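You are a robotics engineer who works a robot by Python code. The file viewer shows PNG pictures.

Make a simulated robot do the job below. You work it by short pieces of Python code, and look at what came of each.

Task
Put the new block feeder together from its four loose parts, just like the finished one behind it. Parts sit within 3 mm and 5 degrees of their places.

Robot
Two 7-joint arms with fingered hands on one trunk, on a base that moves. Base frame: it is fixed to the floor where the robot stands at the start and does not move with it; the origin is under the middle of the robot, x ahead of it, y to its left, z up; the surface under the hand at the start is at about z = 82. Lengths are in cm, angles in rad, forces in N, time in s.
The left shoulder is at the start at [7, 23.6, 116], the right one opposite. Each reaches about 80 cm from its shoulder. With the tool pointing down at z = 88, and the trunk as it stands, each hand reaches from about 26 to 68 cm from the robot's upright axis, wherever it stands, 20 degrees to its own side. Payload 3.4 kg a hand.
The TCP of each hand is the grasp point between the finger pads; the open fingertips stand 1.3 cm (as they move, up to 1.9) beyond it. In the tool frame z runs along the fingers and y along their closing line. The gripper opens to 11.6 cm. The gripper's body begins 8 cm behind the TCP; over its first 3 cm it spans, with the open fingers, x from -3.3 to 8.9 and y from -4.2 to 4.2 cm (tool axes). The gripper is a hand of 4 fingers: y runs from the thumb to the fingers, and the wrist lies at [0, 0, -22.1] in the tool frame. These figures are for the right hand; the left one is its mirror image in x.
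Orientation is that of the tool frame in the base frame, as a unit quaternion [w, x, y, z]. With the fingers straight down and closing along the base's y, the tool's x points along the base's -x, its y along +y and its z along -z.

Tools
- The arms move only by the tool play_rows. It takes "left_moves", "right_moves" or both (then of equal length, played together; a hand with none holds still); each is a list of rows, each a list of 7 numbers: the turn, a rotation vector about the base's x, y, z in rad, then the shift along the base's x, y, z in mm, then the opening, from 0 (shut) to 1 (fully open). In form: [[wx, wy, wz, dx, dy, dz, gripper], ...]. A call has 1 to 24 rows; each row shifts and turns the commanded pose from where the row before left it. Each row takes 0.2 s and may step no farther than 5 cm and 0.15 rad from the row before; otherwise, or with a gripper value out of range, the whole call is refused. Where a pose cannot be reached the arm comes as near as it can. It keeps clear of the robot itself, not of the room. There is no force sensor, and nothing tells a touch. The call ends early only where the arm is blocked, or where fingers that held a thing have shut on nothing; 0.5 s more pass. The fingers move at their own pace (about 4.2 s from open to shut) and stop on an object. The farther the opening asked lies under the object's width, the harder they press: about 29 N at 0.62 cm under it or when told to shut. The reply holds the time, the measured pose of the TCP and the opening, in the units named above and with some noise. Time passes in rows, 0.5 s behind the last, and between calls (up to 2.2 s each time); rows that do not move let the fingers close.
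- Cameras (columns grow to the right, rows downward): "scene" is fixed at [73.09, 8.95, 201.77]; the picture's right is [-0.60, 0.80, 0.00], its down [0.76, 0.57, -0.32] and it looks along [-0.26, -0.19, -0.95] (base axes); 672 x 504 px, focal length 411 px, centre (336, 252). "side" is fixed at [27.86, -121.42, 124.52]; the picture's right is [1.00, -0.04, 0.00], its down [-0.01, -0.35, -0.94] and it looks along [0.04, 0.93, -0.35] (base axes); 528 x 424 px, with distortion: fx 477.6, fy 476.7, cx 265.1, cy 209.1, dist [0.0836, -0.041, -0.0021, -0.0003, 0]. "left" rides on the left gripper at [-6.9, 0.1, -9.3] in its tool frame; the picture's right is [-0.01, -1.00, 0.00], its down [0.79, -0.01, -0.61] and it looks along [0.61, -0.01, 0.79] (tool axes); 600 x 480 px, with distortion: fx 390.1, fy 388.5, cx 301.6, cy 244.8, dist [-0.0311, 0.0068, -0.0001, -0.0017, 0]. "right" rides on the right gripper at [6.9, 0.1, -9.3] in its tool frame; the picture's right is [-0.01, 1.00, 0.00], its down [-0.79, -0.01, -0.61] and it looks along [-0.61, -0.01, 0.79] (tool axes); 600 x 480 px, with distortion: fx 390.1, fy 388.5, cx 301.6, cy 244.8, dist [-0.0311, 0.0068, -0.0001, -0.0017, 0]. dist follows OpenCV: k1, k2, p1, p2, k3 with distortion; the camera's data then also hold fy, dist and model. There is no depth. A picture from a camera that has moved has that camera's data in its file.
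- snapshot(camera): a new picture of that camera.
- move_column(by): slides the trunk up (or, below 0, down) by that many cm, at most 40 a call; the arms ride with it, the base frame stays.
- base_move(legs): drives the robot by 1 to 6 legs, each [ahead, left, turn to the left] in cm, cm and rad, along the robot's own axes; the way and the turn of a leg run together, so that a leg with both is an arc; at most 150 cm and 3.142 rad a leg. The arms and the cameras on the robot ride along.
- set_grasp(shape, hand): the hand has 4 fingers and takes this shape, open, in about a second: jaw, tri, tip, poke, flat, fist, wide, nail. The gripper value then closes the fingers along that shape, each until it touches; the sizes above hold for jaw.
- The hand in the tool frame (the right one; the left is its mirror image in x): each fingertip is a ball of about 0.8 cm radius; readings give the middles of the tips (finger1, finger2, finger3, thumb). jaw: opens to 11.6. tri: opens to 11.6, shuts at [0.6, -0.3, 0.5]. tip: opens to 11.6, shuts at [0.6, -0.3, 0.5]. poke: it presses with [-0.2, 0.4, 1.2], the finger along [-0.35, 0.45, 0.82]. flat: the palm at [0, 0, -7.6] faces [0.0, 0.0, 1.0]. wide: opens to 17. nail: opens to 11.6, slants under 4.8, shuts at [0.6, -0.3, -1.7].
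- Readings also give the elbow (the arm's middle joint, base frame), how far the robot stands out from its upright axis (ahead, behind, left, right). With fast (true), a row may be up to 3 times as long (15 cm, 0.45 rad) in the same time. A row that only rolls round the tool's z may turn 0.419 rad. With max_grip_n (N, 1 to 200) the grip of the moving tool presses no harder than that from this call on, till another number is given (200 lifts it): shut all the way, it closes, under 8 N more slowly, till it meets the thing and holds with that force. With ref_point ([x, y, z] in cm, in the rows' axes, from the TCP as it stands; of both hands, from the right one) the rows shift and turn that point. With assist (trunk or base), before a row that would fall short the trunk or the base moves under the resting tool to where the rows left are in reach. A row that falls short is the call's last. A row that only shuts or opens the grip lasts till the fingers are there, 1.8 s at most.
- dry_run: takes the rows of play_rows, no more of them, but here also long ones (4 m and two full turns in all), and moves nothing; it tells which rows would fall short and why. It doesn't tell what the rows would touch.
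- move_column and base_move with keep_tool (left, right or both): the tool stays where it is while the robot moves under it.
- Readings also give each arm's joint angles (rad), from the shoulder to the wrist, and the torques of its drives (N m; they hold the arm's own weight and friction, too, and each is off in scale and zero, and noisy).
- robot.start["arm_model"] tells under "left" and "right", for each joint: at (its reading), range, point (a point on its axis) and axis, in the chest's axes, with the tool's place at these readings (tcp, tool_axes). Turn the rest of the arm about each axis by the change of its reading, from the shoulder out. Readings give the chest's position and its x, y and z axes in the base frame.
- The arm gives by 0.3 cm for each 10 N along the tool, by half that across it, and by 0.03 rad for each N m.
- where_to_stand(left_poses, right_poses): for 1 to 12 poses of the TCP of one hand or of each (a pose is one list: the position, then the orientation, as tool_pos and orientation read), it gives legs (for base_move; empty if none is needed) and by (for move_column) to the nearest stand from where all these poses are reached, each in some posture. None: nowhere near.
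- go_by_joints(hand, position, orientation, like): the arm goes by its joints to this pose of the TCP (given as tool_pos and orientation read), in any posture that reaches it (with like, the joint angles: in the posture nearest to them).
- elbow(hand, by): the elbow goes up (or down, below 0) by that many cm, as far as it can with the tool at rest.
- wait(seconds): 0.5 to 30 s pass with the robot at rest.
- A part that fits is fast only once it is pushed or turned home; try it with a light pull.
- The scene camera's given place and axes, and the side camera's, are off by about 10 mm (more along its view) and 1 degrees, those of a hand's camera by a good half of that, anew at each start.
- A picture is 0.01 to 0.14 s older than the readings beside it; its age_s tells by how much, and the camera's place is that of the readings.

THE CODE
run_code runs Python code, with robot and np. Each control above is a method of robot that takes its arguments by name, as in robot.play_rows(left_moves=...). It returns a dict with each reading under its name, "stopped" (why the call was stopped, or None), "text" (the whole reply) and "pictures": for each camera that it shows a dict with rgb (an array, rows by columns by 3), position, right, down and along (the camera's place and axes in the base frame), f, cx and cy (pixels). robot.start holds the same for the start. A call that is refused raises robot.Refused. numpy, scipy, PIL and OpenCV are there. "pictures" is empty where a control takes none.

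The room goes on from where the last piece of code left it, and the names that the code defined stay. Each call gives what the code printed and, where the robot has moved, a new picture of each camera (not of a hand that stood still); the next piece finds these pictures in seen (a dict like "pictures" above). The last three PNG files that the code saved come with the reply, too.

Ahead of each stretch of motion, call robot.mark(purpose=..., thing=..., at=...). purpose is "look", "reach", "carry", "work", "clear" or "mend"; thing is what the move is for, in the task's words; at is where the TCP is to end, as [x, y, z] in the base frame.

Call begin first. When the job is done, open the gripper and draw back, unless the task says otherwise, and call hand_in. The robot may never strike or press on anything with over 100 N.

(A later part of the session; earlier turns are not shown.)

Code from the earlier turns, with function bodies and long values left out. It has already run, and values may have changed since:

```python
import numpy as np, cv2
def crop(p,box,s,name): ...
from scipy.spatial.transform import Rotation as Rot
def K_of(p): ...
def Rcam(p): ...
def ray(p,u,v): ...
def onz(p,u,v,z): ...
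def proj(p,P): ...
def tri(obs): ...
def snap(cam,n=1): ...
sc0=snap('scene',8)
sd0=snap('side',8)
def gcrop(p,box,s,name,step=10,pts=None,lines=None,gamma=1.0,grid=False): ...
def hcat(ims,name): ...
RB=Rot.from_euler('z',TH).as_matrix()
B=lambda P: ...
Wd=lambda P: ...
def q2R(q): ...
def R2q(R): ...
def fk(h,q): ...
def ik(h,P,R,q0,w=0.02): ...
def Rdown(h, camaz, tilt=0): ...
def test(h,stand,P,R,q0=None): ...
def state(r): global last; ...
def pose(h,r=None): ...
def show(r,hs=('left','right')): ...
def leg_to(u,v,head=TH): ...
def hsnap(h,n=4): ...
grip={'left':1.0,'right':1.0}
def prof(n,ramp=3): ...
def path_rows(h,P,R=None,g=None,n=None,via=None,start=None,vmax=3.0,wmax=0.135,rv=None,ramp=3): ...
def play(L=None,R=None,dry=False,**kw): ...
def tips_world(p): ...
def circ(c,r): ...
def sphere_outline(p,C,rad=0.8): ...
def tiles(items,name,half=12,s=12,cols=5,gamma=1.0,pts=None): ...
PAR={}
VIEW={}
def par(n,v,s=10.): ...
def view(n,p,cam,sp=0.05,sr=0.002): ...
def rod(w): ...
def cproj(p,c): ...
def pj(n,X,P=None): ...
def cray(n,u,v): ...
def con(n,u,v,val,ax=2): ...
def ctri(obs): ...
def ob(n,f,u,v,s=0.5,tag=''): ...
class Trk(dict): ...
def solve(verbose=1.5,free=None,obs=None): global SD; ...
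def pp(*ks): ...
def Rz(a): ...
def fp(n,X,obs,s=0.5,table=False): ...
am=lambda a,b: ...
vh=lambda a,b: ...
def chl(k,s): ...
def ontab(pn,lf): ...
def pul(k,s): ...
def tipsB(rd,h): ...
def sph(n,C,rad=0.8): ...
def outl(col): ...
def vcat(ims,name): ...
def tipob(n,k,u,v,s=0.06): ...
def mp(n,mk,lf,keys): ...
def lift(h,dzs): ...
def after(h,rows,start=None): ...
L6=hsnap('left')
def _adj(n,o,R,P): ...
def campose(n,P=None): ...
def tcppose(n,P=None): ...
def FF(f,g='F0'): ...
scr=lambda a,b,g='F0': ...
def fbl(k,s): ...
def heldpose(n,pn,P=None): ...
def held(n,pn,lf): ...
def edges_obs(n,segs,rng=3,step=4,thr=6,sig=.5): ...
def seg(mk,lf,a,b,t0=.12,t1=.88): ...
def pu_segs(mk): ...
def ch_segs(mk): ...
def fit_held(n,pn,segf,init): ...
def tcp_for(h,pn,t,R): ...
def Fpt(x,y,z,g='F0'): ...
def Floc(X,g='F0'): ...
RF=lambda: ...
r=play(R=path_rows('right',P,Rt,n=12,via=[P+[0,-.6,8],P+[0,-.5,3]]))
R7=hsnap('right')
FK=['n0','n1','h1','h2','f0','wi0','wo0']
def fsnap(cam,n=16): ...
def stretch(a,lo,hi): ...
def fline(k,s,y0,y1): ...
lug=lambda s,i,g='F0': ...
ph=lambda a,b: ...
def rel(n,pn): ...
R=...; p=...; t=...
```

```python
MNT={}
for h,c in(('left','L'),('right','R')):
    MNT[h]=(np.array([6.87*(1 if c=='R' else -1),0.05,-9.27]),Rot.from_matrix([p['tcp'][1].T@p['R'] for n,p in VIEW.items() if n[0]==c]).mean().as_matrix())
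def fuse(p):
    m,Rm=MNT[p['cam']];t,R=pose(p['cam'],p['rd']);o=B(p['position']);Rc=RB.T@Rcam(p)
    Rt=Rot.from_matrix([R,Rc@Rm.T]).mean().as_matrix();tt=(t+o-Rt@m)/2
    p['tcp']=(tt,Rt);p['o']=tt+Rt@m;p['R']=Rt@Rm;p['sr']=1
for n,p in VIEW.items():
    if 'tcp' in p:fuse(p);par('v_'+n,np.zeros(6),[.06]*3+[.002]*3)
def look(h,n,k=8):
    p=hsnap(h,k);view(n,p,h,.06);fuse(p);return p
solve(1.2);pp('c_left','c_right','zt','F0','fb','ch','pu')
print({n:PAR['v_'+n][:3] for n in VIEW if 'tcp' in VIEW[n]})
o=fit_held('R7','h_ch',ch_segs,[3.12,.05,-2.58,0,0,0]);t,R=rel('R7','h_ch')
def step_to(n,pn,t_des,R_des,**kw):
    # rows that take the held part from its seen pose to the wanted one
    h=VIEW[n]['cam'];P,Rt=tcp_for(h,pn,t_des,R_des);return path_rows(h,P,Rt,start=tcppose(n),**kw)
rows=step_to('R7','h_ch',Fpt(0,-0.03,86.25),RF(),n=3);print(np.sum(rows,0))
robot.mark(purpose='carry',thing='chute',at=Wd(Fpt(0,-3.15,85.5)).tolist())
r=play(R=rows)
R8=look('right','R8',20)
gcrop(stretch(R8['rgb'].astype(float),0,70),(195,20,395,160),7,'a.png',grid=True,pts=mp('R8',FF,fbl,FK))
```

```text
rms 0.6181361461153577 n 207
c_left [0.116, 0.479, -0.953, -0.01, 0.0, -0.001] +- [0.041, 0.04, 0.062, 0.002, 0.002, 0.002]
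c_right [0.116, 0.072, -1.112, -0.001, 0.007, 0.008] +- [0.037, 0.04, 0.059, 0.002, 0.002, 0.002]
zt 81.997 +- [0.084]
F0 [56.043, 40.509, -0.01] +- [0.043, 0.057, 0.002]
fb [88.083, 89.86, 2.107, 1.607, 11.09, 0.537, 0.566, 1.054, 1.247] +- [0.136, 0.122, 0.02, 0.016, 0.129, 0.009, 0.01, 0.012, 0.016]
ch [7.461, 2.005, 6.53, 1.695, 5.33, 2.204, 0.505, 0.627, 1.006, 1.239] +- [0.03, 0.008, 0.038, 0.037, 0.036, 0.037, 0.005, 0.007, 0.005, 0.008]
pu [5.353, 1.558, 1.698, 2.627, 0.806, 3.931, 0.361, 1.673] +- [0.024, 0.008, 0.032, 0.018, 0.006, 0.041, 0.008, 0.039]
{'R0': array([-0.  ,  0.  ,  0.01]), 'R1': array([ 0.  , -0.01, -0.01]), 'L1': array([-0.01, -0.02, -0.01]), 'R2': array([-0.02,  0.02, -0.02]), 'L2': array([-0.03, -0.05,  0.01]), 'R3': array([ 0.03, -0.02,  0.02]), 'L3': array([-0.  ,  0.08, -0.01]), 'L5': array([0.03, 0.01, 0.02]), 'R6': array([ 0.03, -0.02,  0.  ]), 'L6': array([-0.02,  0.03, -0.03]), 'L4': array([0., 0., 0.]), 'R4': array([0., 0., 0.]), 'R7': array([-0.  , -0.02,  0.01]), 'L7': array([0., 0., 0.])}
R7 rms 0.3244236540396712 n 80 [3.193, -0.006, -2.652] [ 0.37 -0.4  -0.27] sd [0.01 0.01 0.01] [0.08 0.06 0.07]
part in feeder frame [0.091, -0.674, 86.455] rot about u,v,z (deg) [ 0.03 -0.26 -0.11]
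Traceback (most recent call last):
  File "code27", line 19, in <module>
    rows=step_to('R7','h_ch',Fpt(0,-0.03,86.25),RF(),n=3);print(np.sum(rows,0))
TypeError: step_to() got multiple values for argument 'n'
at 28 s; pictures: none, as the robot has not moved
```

```python
def step_to(vn,pn,t_des,R_des,**kw):
    h=VIEW[vn]['cam'];P,Rt=tcp_for(h,pn,t_des,R_des);return path_rows(h,P,Rt,start=tcppose(vn),**kw)
rows=step_to('R7','h_ch',Fpt(0,-0.04,86.22),RF(),n=3);print(np.sum(rows,0))
robot.mark(purpose='carry',thing='chute',at=Wd(Fpt(0,-3.15,85.5)).tolist())
r=play(R=rows)
R8=look('right','R8',20)
gcrop(stretch(R8['rgb'].astype(float),0,70),(165,20,415,170),5.8,'a.png',grid=True,pts=mp('R8',FF,fbl,FK))
```

```text
[ 0.    0.    0.    1.75  6.15 -2.33  0.81]
t 29.1 stopped None base [14.35 40.28] -0.419 chest z 116.12
right [56.07 37.21 88.96] x [0.008, 1.0, -0.004] z [-0.001, -0.004, -1.0] w 3.67 q [1.436, 0.391, -1.578, 1.77, -1.707, 1.541, -1.787] 
   tips [[1.89, 2.55, 0.37], [-1.98, 2.57, 0.36], [-1.92, -2.45, 0.36], [1.87, -2.5, 0.28]] tq [11.29, -0.65, 6.5, 0.74, -0.03, -0.03, 0.11]
at 29 s; pictures: scene, right, side, a.png
```

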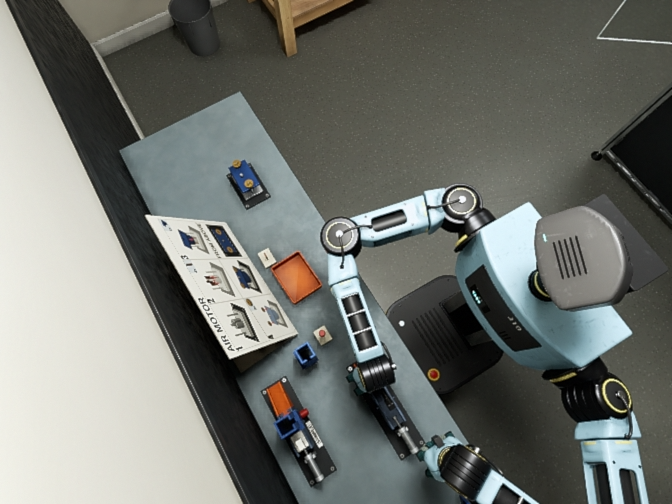

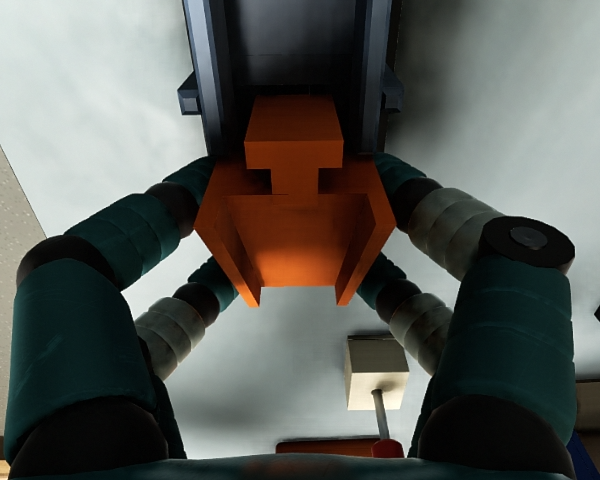

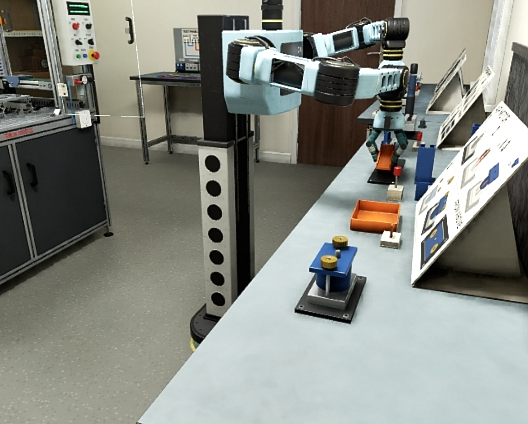

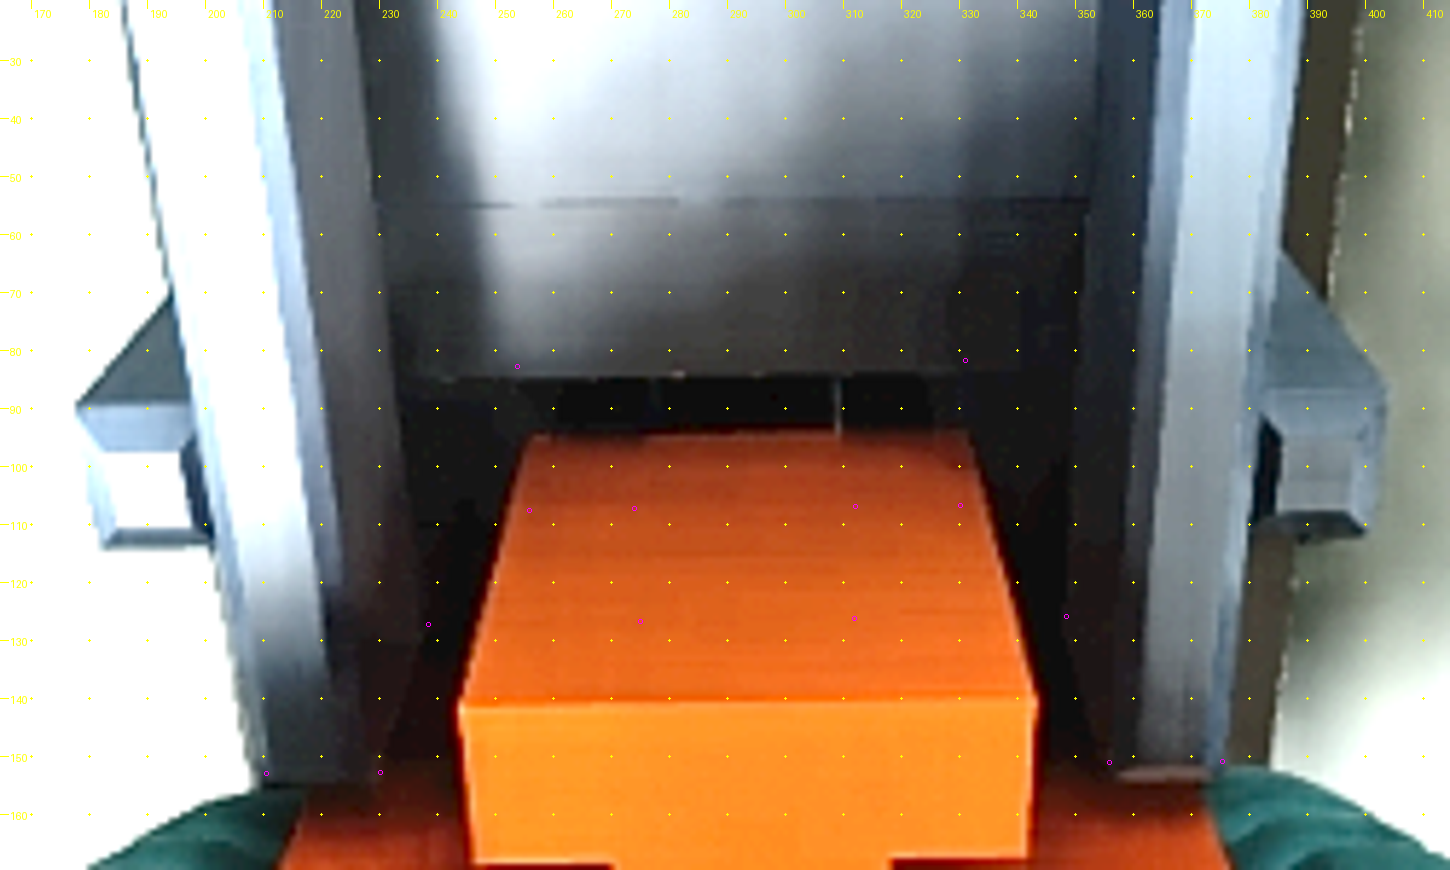

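```python
for k,s,x,y in[('wi0',-1,229.5,155.6),('wo0',-1,209,156),('wi0',1,356.3,154.5),('wo0',1,375.8,154.2)]:ob('R8',FF(fbl(k,s)),x,y,.5,k)
for s,i,x,y in[(-1,0,182.3,114.2),(-1,1,177.3,89.3),(1,0,400.3,111.8),(1,1,403.8,86.3)]:ob('R8',lug(s,i),x,y,.5,'lug')
h2l=FF(lambda P:[fbl('h2',-1)(P),fbl('h2',1)(P)])
ob('R8',h2l,260,84.6,.4);ob('R8',h2l,325,83.9,.4)
for k,s,x in[('f0',-1,225.7),('f0',1,354.2),('wi0',-1,211.5),('wi0',1,365.2),('wo0',1,389)]:ob('R8',fline(k,s,2.6,3),x,20,.5,'l'+k)
solve(1.2);pp('F0','fb','lug','v_R8')
def ch_segs2(mk):
    S_=[seg(mk,chl,('kb',1),('kb',-1))]
    for s in(1,-1):S_+=[seg(mk,chl,('kb',s),('kt',s),.08,.9),seg(mk,chl,('ki',s),('kn',s),.2,.8),seg(mk,chl,('kn',s),('k0',s),.2,.8),seg(mk,chl,('hb',s),('ht',s),.62,.97),seg(mk,chl,('ht',s),('lt',s),.05,.95),seg(mk,chl,('lt',s),('lt',-s),.03,.07)]
    return S_
o=fit_held('R8','h_ch',ch_segs2,PAR['h_ch'].copy());t,R=rel('R8','h_ch')
print('key bottom centre',Floc(t+R@[0.93,0,2.2]))
```

```text
rms 0.6445335969908526 n 222
F0 [56.04, 40.503, -0.009] +- [0.039, 0.054, 0.002]
fb [88.136, 89.927, 2.102, 1.601, 11.078, 0.536, 0.563, 1.052, 1.248] +- [0.123, 0.109, 0.019, 0.015, 0.128, 0.009, 0.01, 0.011, 0.014]
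lug [2.678, 0.982, 1.582, 89.638, 5.7, 6.3] +- [0.048, 0.048, 0.041, 0.182, 0.5, 0.5]
v_R8 [0.007, 0.033, -0.039, -0.0, 0.0, -0.0] +- [0.034, 0.036, 0.041, 0.002, 0.002, 0.001]
R8 rms 0.29270441063126973 n 69 [3.191, -0.01, -2.658] [ 0.38 -0.41 -0.3 ] sd [0.01 0.01 0.01] [0.09 0.06 0.07]
part in feeder frame [0.025, -0.124, 86.319] rot about u,v,z (deg) [ 0.22  0.38 -0.17]
key bottom centre [ 0.04  0.8  88.52]
at 29 s; pictures: none, as the robot has not moved
```

```python
def drows(h,ds,g=None,rvs=None):
    g=grip[h] if g is None else g
    return [[*(map(float,Wd(rvs[i])) if rvs else (0,0,0)),*map(float,Wd(d)*10),g] for i,d in enumerate(ds)]
r=play(R=drows('right',[[-.03,.1,-.1],[0,0,-.2],[0,0,-.25],[0,0,-.25],[0,0,-.2]]))
R9=look('right','R9',12)
o=fit_held('R9','h_ch',ch_segs2,PAR['h_ch'].copy());t,R=rel('R9','h_ch')
gcrop(stretch(R9['rgb'].astype(float),0,90),(155,40,425,200),5.4,'a.png',grid=True,pts=mp('R9',FF,fbl,FK))
```

```text
t 30.5 stopped None base [14.36 40.27] -0.419 chest z 116.13
right [56.02 37.3  87.88] x [0.008, 1.0, -0.004] z [-0.001, -0.004, -1.0] w 3.67 q [1.421, 0.38, -1.592, 1.759, -1.726, 1.524, -1.787] 
   tips [[1.89, 2.55, 0.37], [-1.98, 2.57, 0.36], [-1.92, -2.45, 0.36], [1.87, -2.5, 0.28]] tq [10.81, -1.68, 6.51, 0.75, 0.02, -0.61, 0.11]
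R9 rms 0.25428232221702723 n 56 [3.182, -0.001, -2.657] [ 0.41 -0.3  -0.19] sd [0.01 0.01 0.01] [0.11 0.07 0.08]
part in feeder frame [-0.005, -0.026, 85.229] rot about u,v,z (deg) [0.06 0.39 0.05]
at 30 s; pictures: scene, right, side, a.png
```

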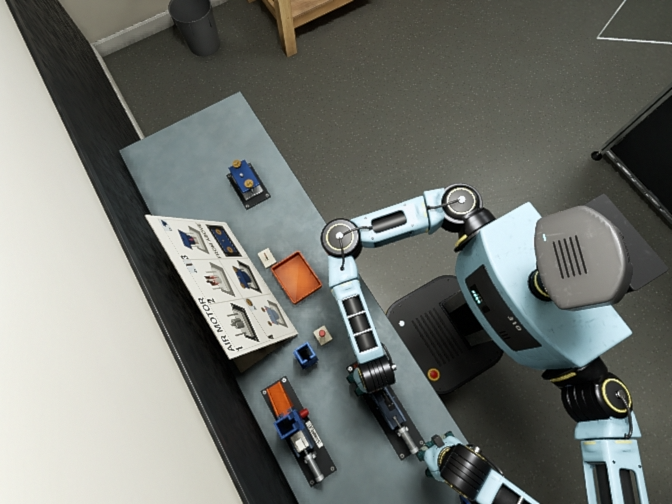

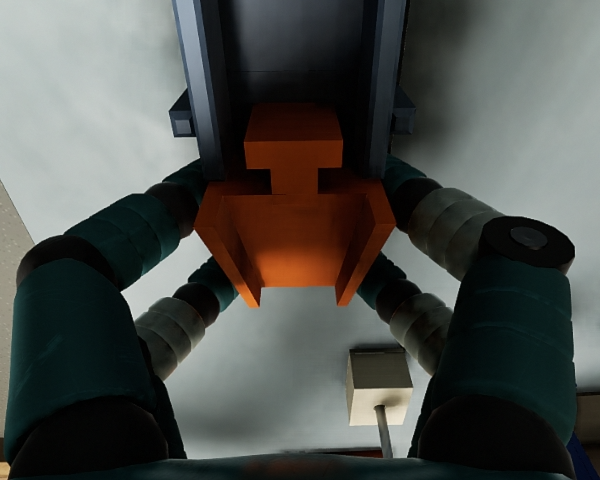

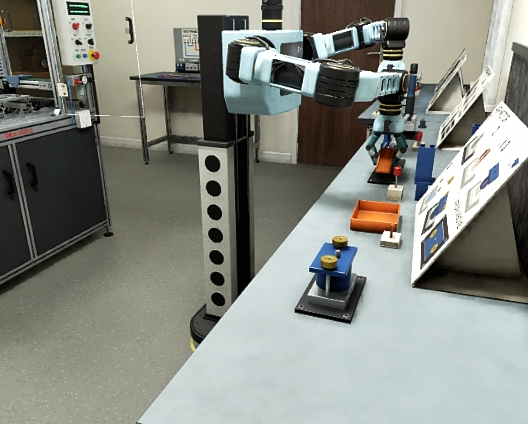

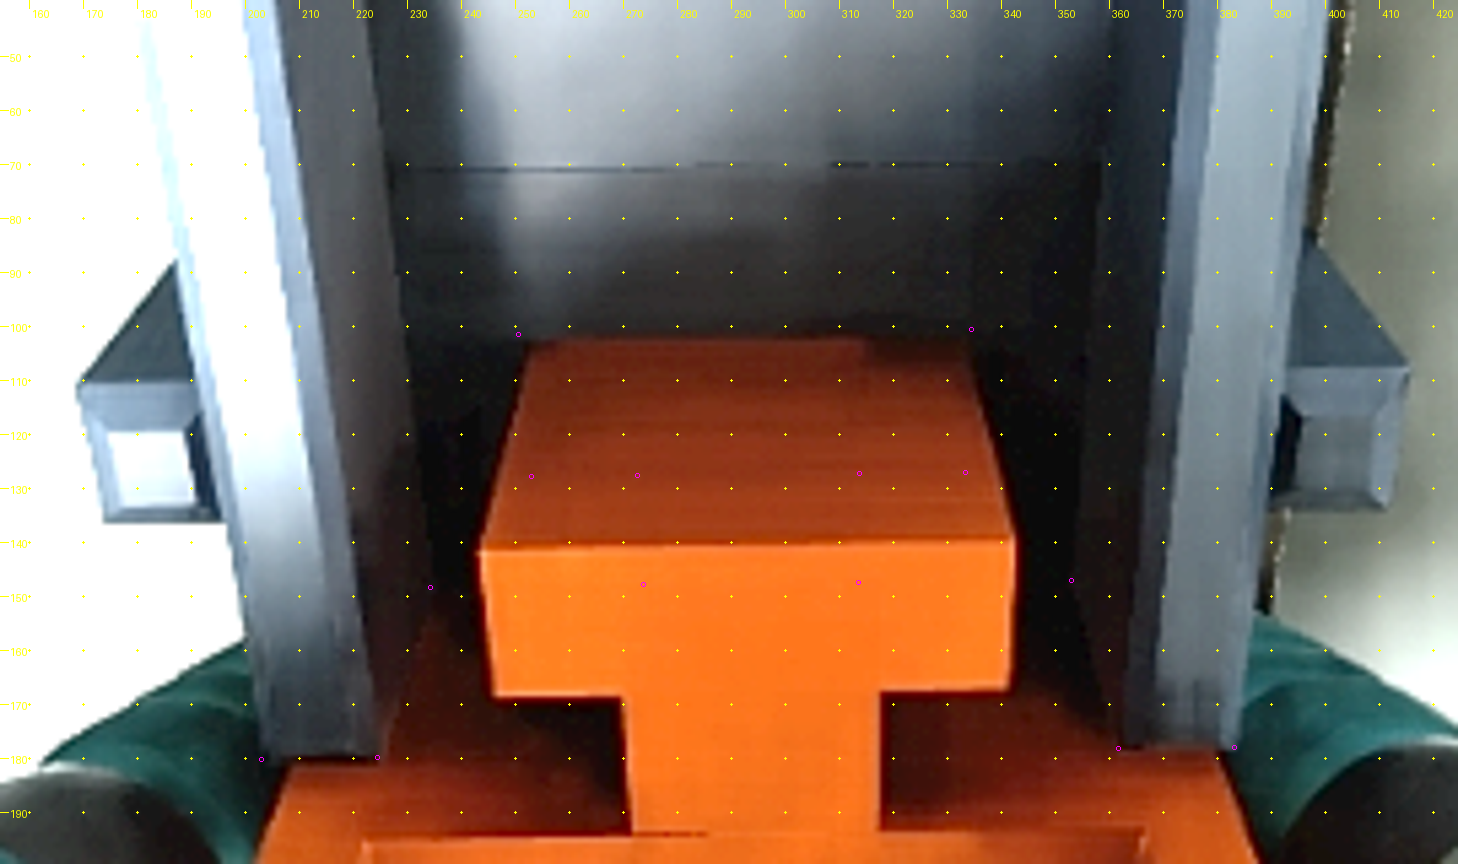

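```python
robot.mark(purpose='work',thing='chute',at=Wd(Fpt(0,-3.2,85.4)).tolist())
r=play(R=drows('right',[[0,0,-d] for d in(.25,.4,.45,.45,.4,.3,.2,.1)]))
R10=look('right','R10',12)
def ch_segs3(mk):
    S_=[seg(mk,chl,('kt',1),('kt',-1))]
    for s in(1,-1):S_+=[seg(mk,chl,('kt',s),('ki',s),.2,.8),seg(mk,chl,('ki',s),('kn',s),.2,.8),seg(mk,chl,('kn',s),('k0',s),.2,.8),seg(mk,chl,('ht',s),('lt',s),.2,.95),seg(mk,chl,('lt',s),('lt',-s),.03,.07)]
    return S_
o=fit_held('R10','h_ch',ch_segs3,PAR['h_ch'].copy());t,R=rel('R10','h_ch')
gcrop(stretch(R10['rgb'].astype(float),0,120),(100,0,480,320),3.8,'a.png',grid=True,pts=mp('R10',FF,fbl,FK))
```

```text
t 32.3 stopped None base [14.35 40.28] -0.419 chest z 116.13
right [56.06 37.22 85.48] x [0.008, 1.0, -0.004] z [-0.001, -0.004, -1.0] w 3.67 q [1.384, 0.374, -1.627, 1.737, -1.766, 1.482, -1.794] 
   tips [[1.89, 2.55, 0.37], [-1.98, 2.57, 0.36], [-1.92, -2.45, 0.36], [1.87, -2.5, 0.28]] tq [10.66, -1.82, 6.39, 0.91, 0.07, -0.7, 0.13]
R10 rms 0.49720623196023406 n 52 [3.173, 0.004, -2.66] [ 0.38 -0.24 -0.17] sd [0.01 0.02 0.01] [0.19 0.09 0.12]
part in feeder frame [-0.013, -0.095, 82.836] rot about u,v,z (deg) [-0.05  0.39  0.03]
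at 32 s; pictures: scene, right, side, a.png
```

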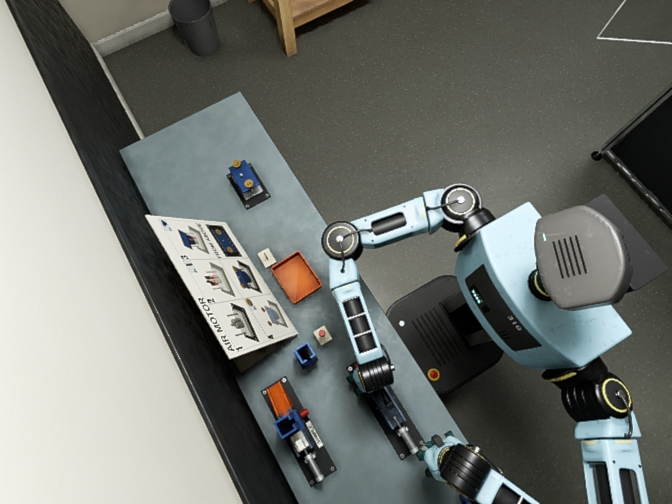

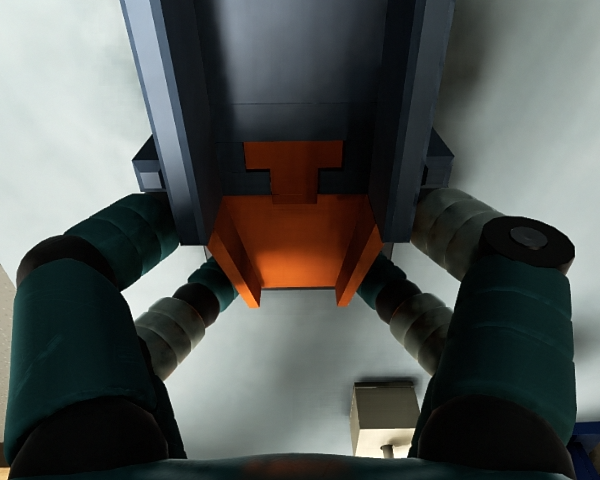

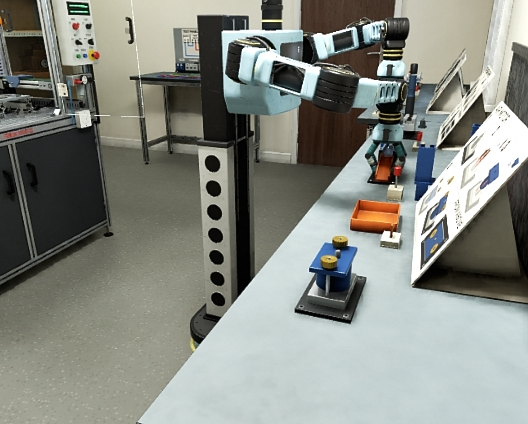

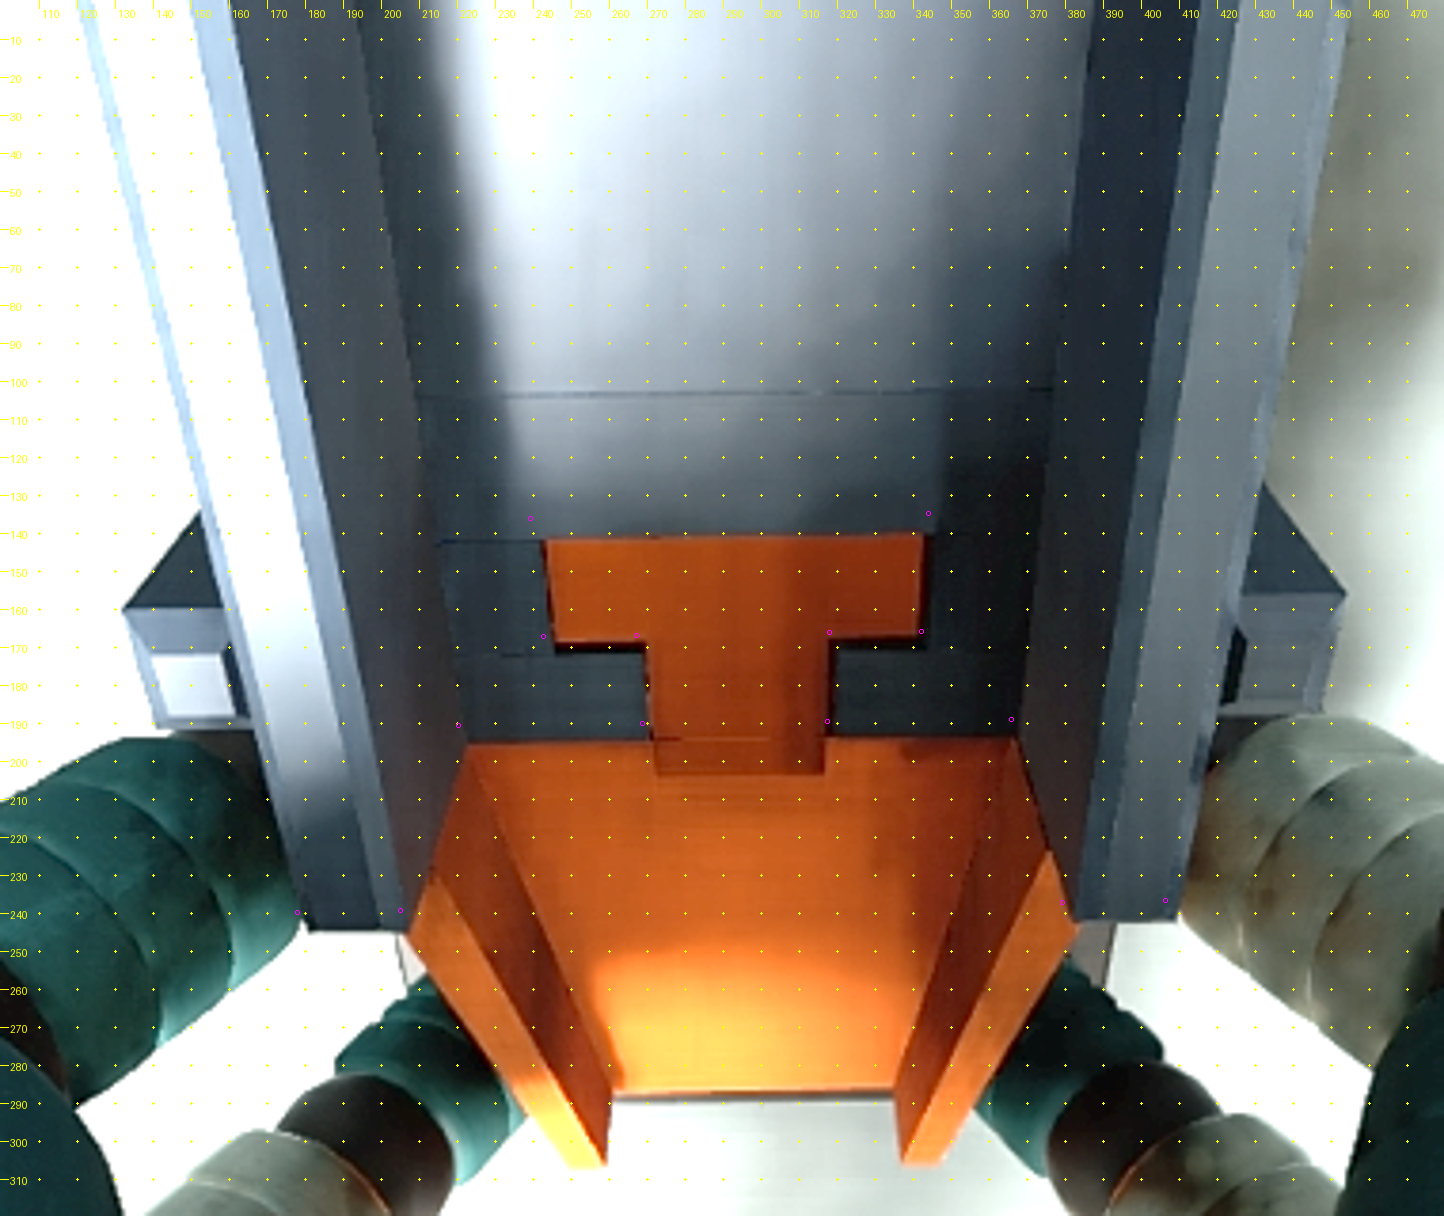

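```python
for k,s,x,y in[('h2',-1,241.7,141.7),('h2',1,345.5,139.7),('h1',-1,245,171.8),('h1',1,343.7,170.3),('n1',-1,269,171.3),('n1',1,319.7,170.5),('f0',-1,222.6,195.3),('f0',1,367,193.4),('wi0',-1,206,244.8),('wo0',-1,179.8,244.6),('wi0',1,383,242.4),('wo0',1,409.3,242)]:ob('R10',FF(fbl(k,s)),x,y,.5,k)
for s,i,x,y in[(-1,0,140.8,191.3),(-1,1,131.7,159.8),(1,0,447.5,187),(1,1,454,155.3)]:ob('R10',lug(s,i),x,y,.5,'lug')
for k,s,x in[('f0',-1,192.7),('f0',1,386.8),('wi0',-1,159.7),('wi0',1,415),('wo0',-1,121),('wo0',1,454.3)]:ob('R10',fline(k,s,3,3.4),x,0,.5,'l'+k)
for v,a,b,g,x,y in[('sc',1,0,'G0',263.9,391.9),('sc',1,1,'G0',311.4,481.8)]:ob(v,scr(a,b,g),x,y,.3,'screw')
solve(1.3);pp('F0','G0','fb','lug','fs')
par('gp',[10.3],2)
def gpu(lf,g='G0'): return FF(lambda P:np.array(lf(P))@Rz(np.pi/2).T+[0,P['gp'][0],P['fb'][0]],g)
def wire(n,mk,lf,prs): return [pj(n,np.array([mk(lf(*a))(PAR),mk(lf(*b))(PAR)])) for a,b in prs]
PUW=[(('tr',1),('tr',-1)),(('tf',1),('tf',-1)),(('rb',1),('rb',-1))]+[x for s in(1,-1) for x in[(('tr',s),('tf',s)),(('rt',s),('t0',s)),(('t0',s),('tr',s)),(('rt',s),('ft',s))]]
FW=[x for s in(1,-1) for x in[(('wo0',s),('wo1',s)),(('wi1',s),('wo1',s))]]
gcrop(sc0,(283,425,325,468),24,'a.png',step=5,grid=True,lines=wire('sc',gpu,pul,PUW)+wire('sc',lambda f:FF(f,'G0'),fbl,FW))
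gcrop(sc0,(380,403,420,443),24,'b.png',step=5,grid=True,lines=wire('sc',FF,fbl,FW),pts=[pj('sc',Fpt(0,y,88.95))[0] for y in np.arange(8,13.1,1)])
gcrop(L6,(520,200,600,410),5,'c.png',gamma=.6,grid=True)
```

```text
rms 0.7285873031280946 n 246
  res 230 R10 wi0 [206.  244.8] [ 1.57 -0.14]
F0 [56.048, 40.491, -0.009] +- [0.036, 0.051, 0.002]
G0 [79.467, 33.29, -0.007] +- [0.085, 0.077, 0.003]
fb [88.203, 89.999, 2.09, 1.595, 11.073, 0.534, 0.561, 1.043, 1.239] +- [0.101, 0.09, 0.016, 0.013, 0.127, 0.007, 0.007, 0.009, 0.011]
lug [2.662, 0.979, 1.573, 89.719, 5.7, 6.3] +- [0.023, 0.015, 0.016, 0.095, 0.5, 0.5]
fs [3.102, -7.301, 18.539, 82.801] +- [0.015, 0.043, 0.058, 0.107]
at 32 s; pictures: a.png, b.png, c.png
```

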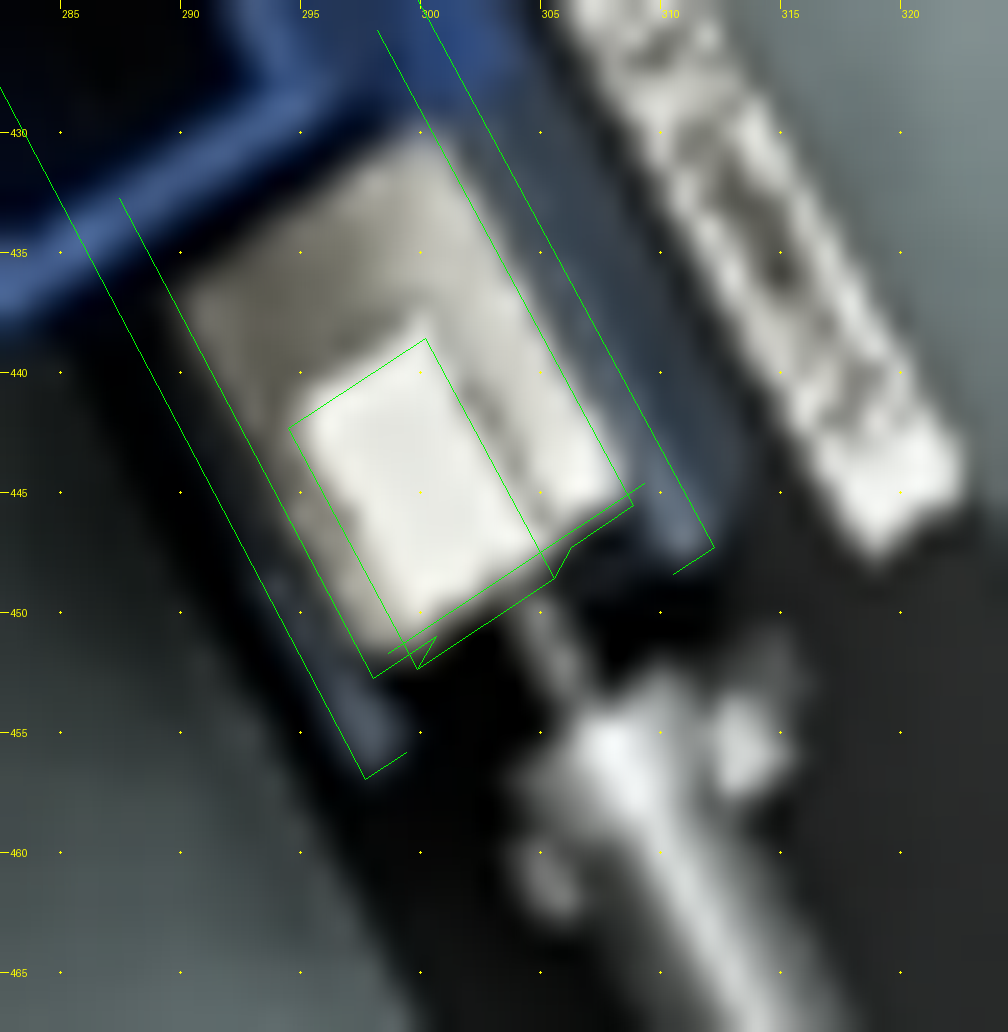

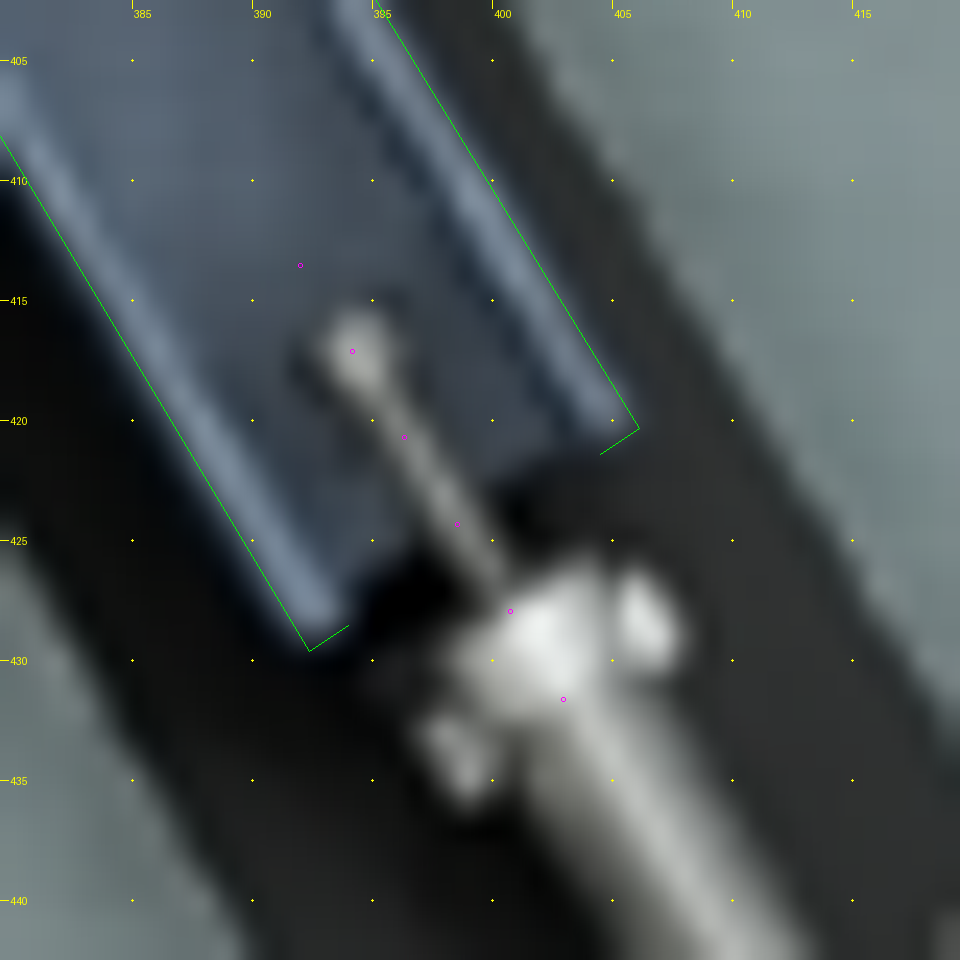

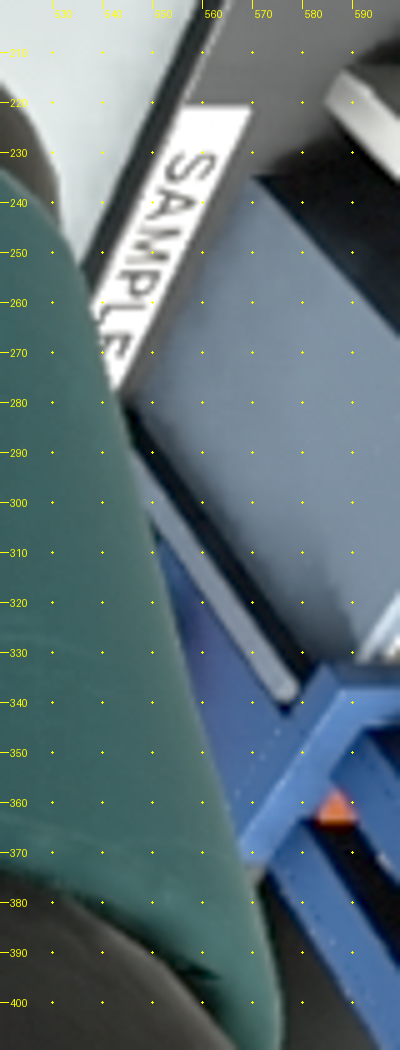

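```python
r=play(R=drows('right',[[0,0,-.12],[0,0,-.12]]))
R11=look('right','R11',8)
o=fit_held('R11','h_ch',ch_segs3,PAR['h_ch'].copy());t,R=rel('R11','h_ch')
hcat([gcrop(stretch(q['rgb'].astype(float),0,120),(190,110,400,320),3.4,None,grid=True) for q in(R10,R11)],'a.png')
```

```text
t 33.0 stopped None base [14.36 40.27] -0.419 chest z 116.07
right [56.06 37.22 85.46] x [0.008, 1.0, -0.001] z [0.002, -0.001, -1.0] w 3.6 q [1.382, 0.375, -1.627, 1.738, -1.77, 1.478, -1.794] 
   tips [[1.89, 2.55, 0.37], [-1.98, 2.57, 0.36], [-1.92, -2.45, 0.36], [1.75, -2.48, 0.47]] tq [8.28, -0.72, 4.53, 1.05, 0.29, -0.51, 0.1]
R11 rms 0.5554128318055777 n 51 [3.158, 0.017, -2.671] [ 0.38 -0.28 -0.07] sd [0.01 0.02 0.01] [0.2  0.09 0.13]
part in feeder frame [-0.004, -0.002, 82.77] rot about u,v,z (deg) [0.2  0.26 0.06]
at 33 s; pictures: scene, side, a.png
```

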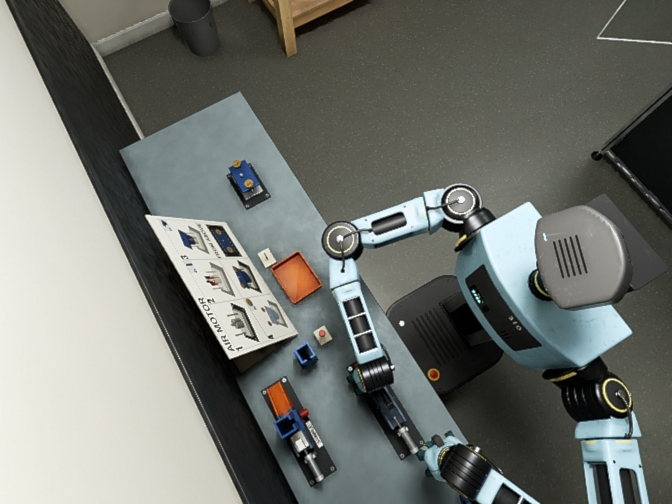

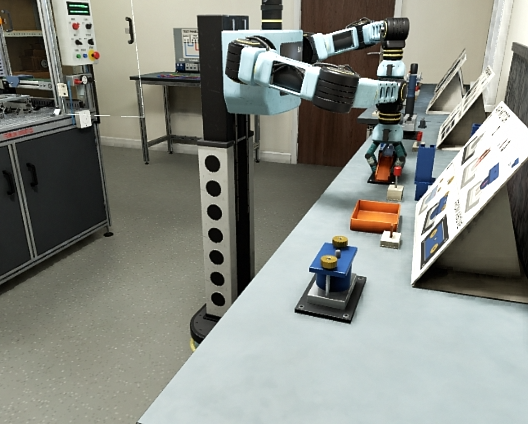

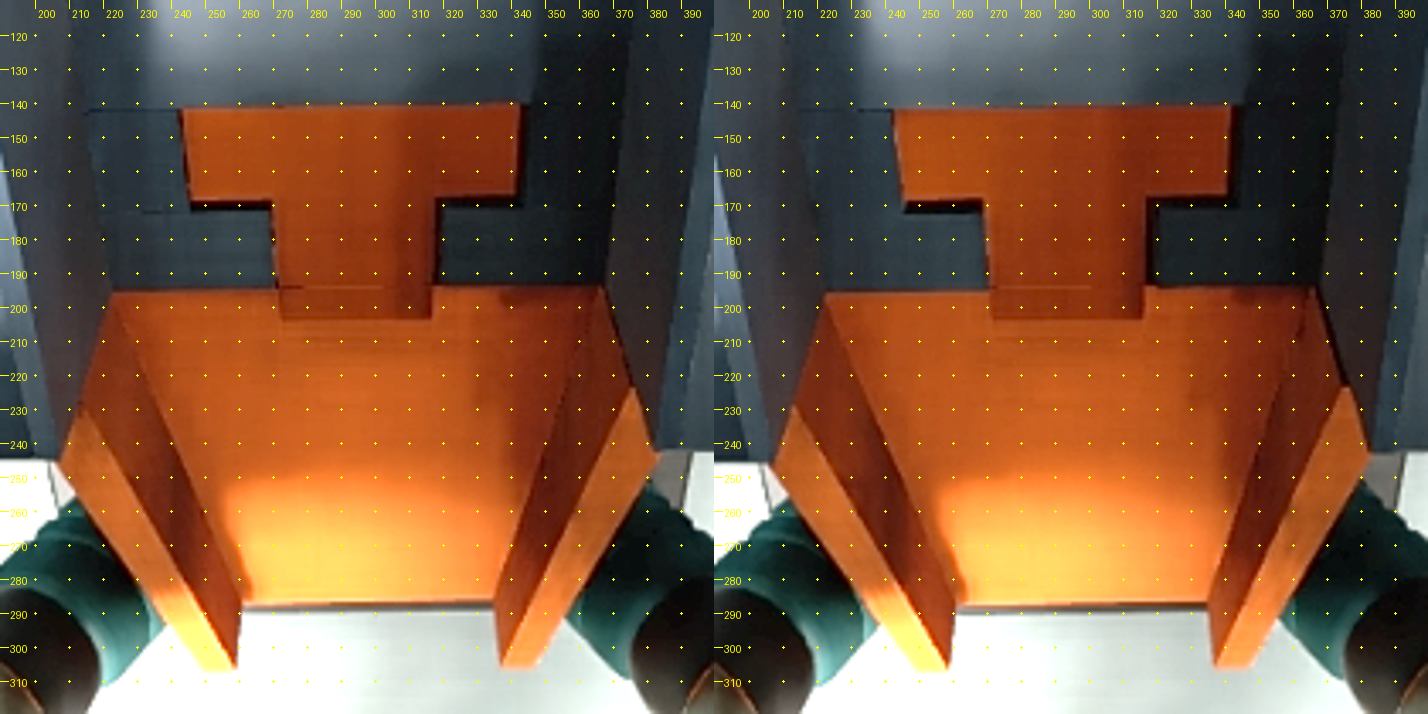

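```python
robot.mark(purpose='clear',thing='chute',at=Wd([63,33,100]).tolist())
grip['right']=0.46
r0=[[0,0,0,0,0,0,0.46]]+lift('right',[.6,1.3,1.8]);s0=after('right',r0)
rows=r0+path_rows('right',[63,33,100],Rdown('right',88),0.8,n=9,start=s0,via=[s0[0]+[0,-.5,9]],ramp=2)
r=play(R=rows)
R12=look('right','R12',12);sc12=snap('scene',6);sd12=snap('side',6)
gcrop(R12,(0,0,600,330),2.5,'a.png',step=20,gamma=.7)
```

```text
t 36.9 stopped None base [14.35 40.28] -0.419 chest z 116.23
right [63.13 33.14 99.58] x [0.031, 0.999, -0.008] z [-0.003, -0.008, -1.0] w 9.44 q [1.606, 0.4, -1.442, 1.525, -1.55, 1.723, -2.018] 
   tips [[1.89, 5.44, 0.39], [-1.81, 5.37, 0.51], [-1.89, -5.37, 0.54], [1.77, -5.44, 0.44]] tq [12.69, 0.09, 6.0, 0.07, -0.08, -0.07, 0.13]
at 37 s; pictures: scene, right, side, a.png
```

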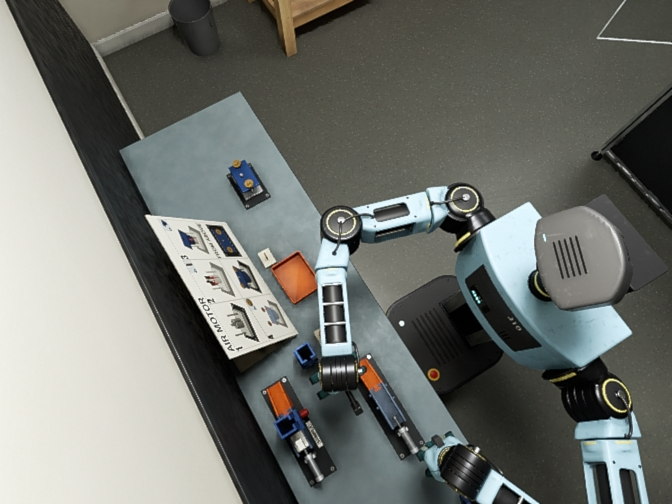

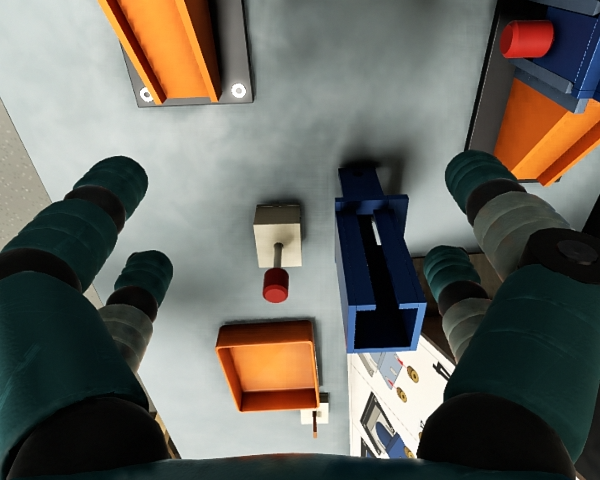

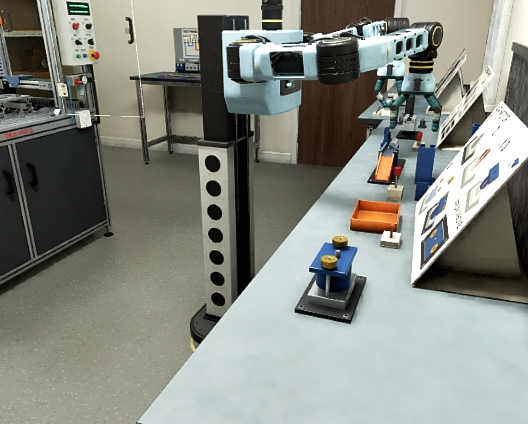

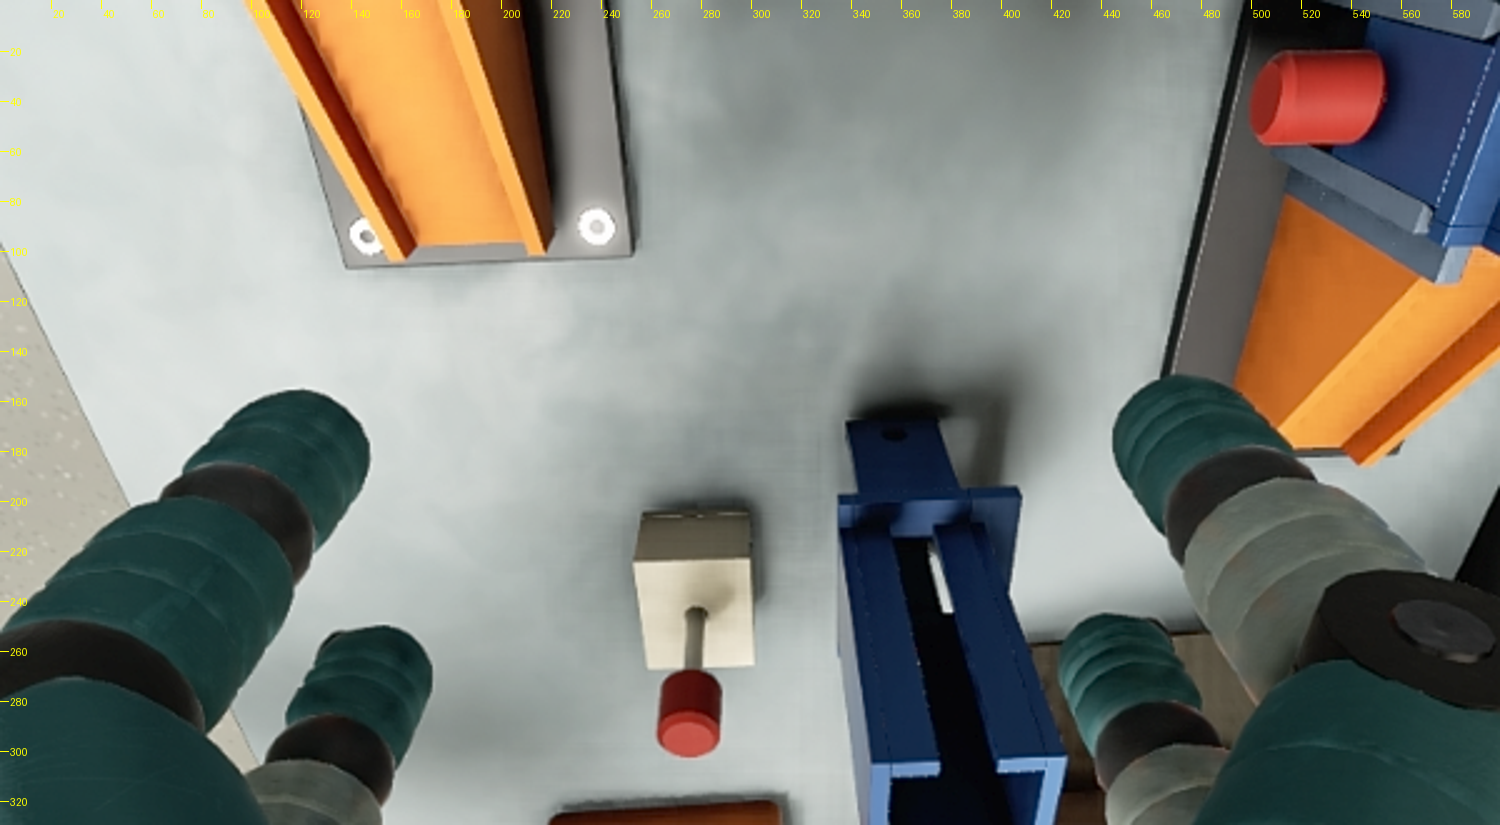

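```python
gcrop(stretch(R12['rgb'].astype(float),0,150),(325,155,435,360),6,'a.png',grid=True)
hcat([gcrop(R12,(485,0,600,125),8,None,grid=True,gamma=.7),gcrop(R12,(245,195,310,310),8,None,grid=True,gamma=.7)],'b.png')
hcat([gcrop(sd0,(405,138,445,208),14,None,step=5,grid=True,gamma=.6),gcrop(sc0,(268,402,314,442),18,None,step=5,grid=True,gamma=.6)],'c.png')
```

```text
at 37 s; pictures: a.png, b.png, c.png
```

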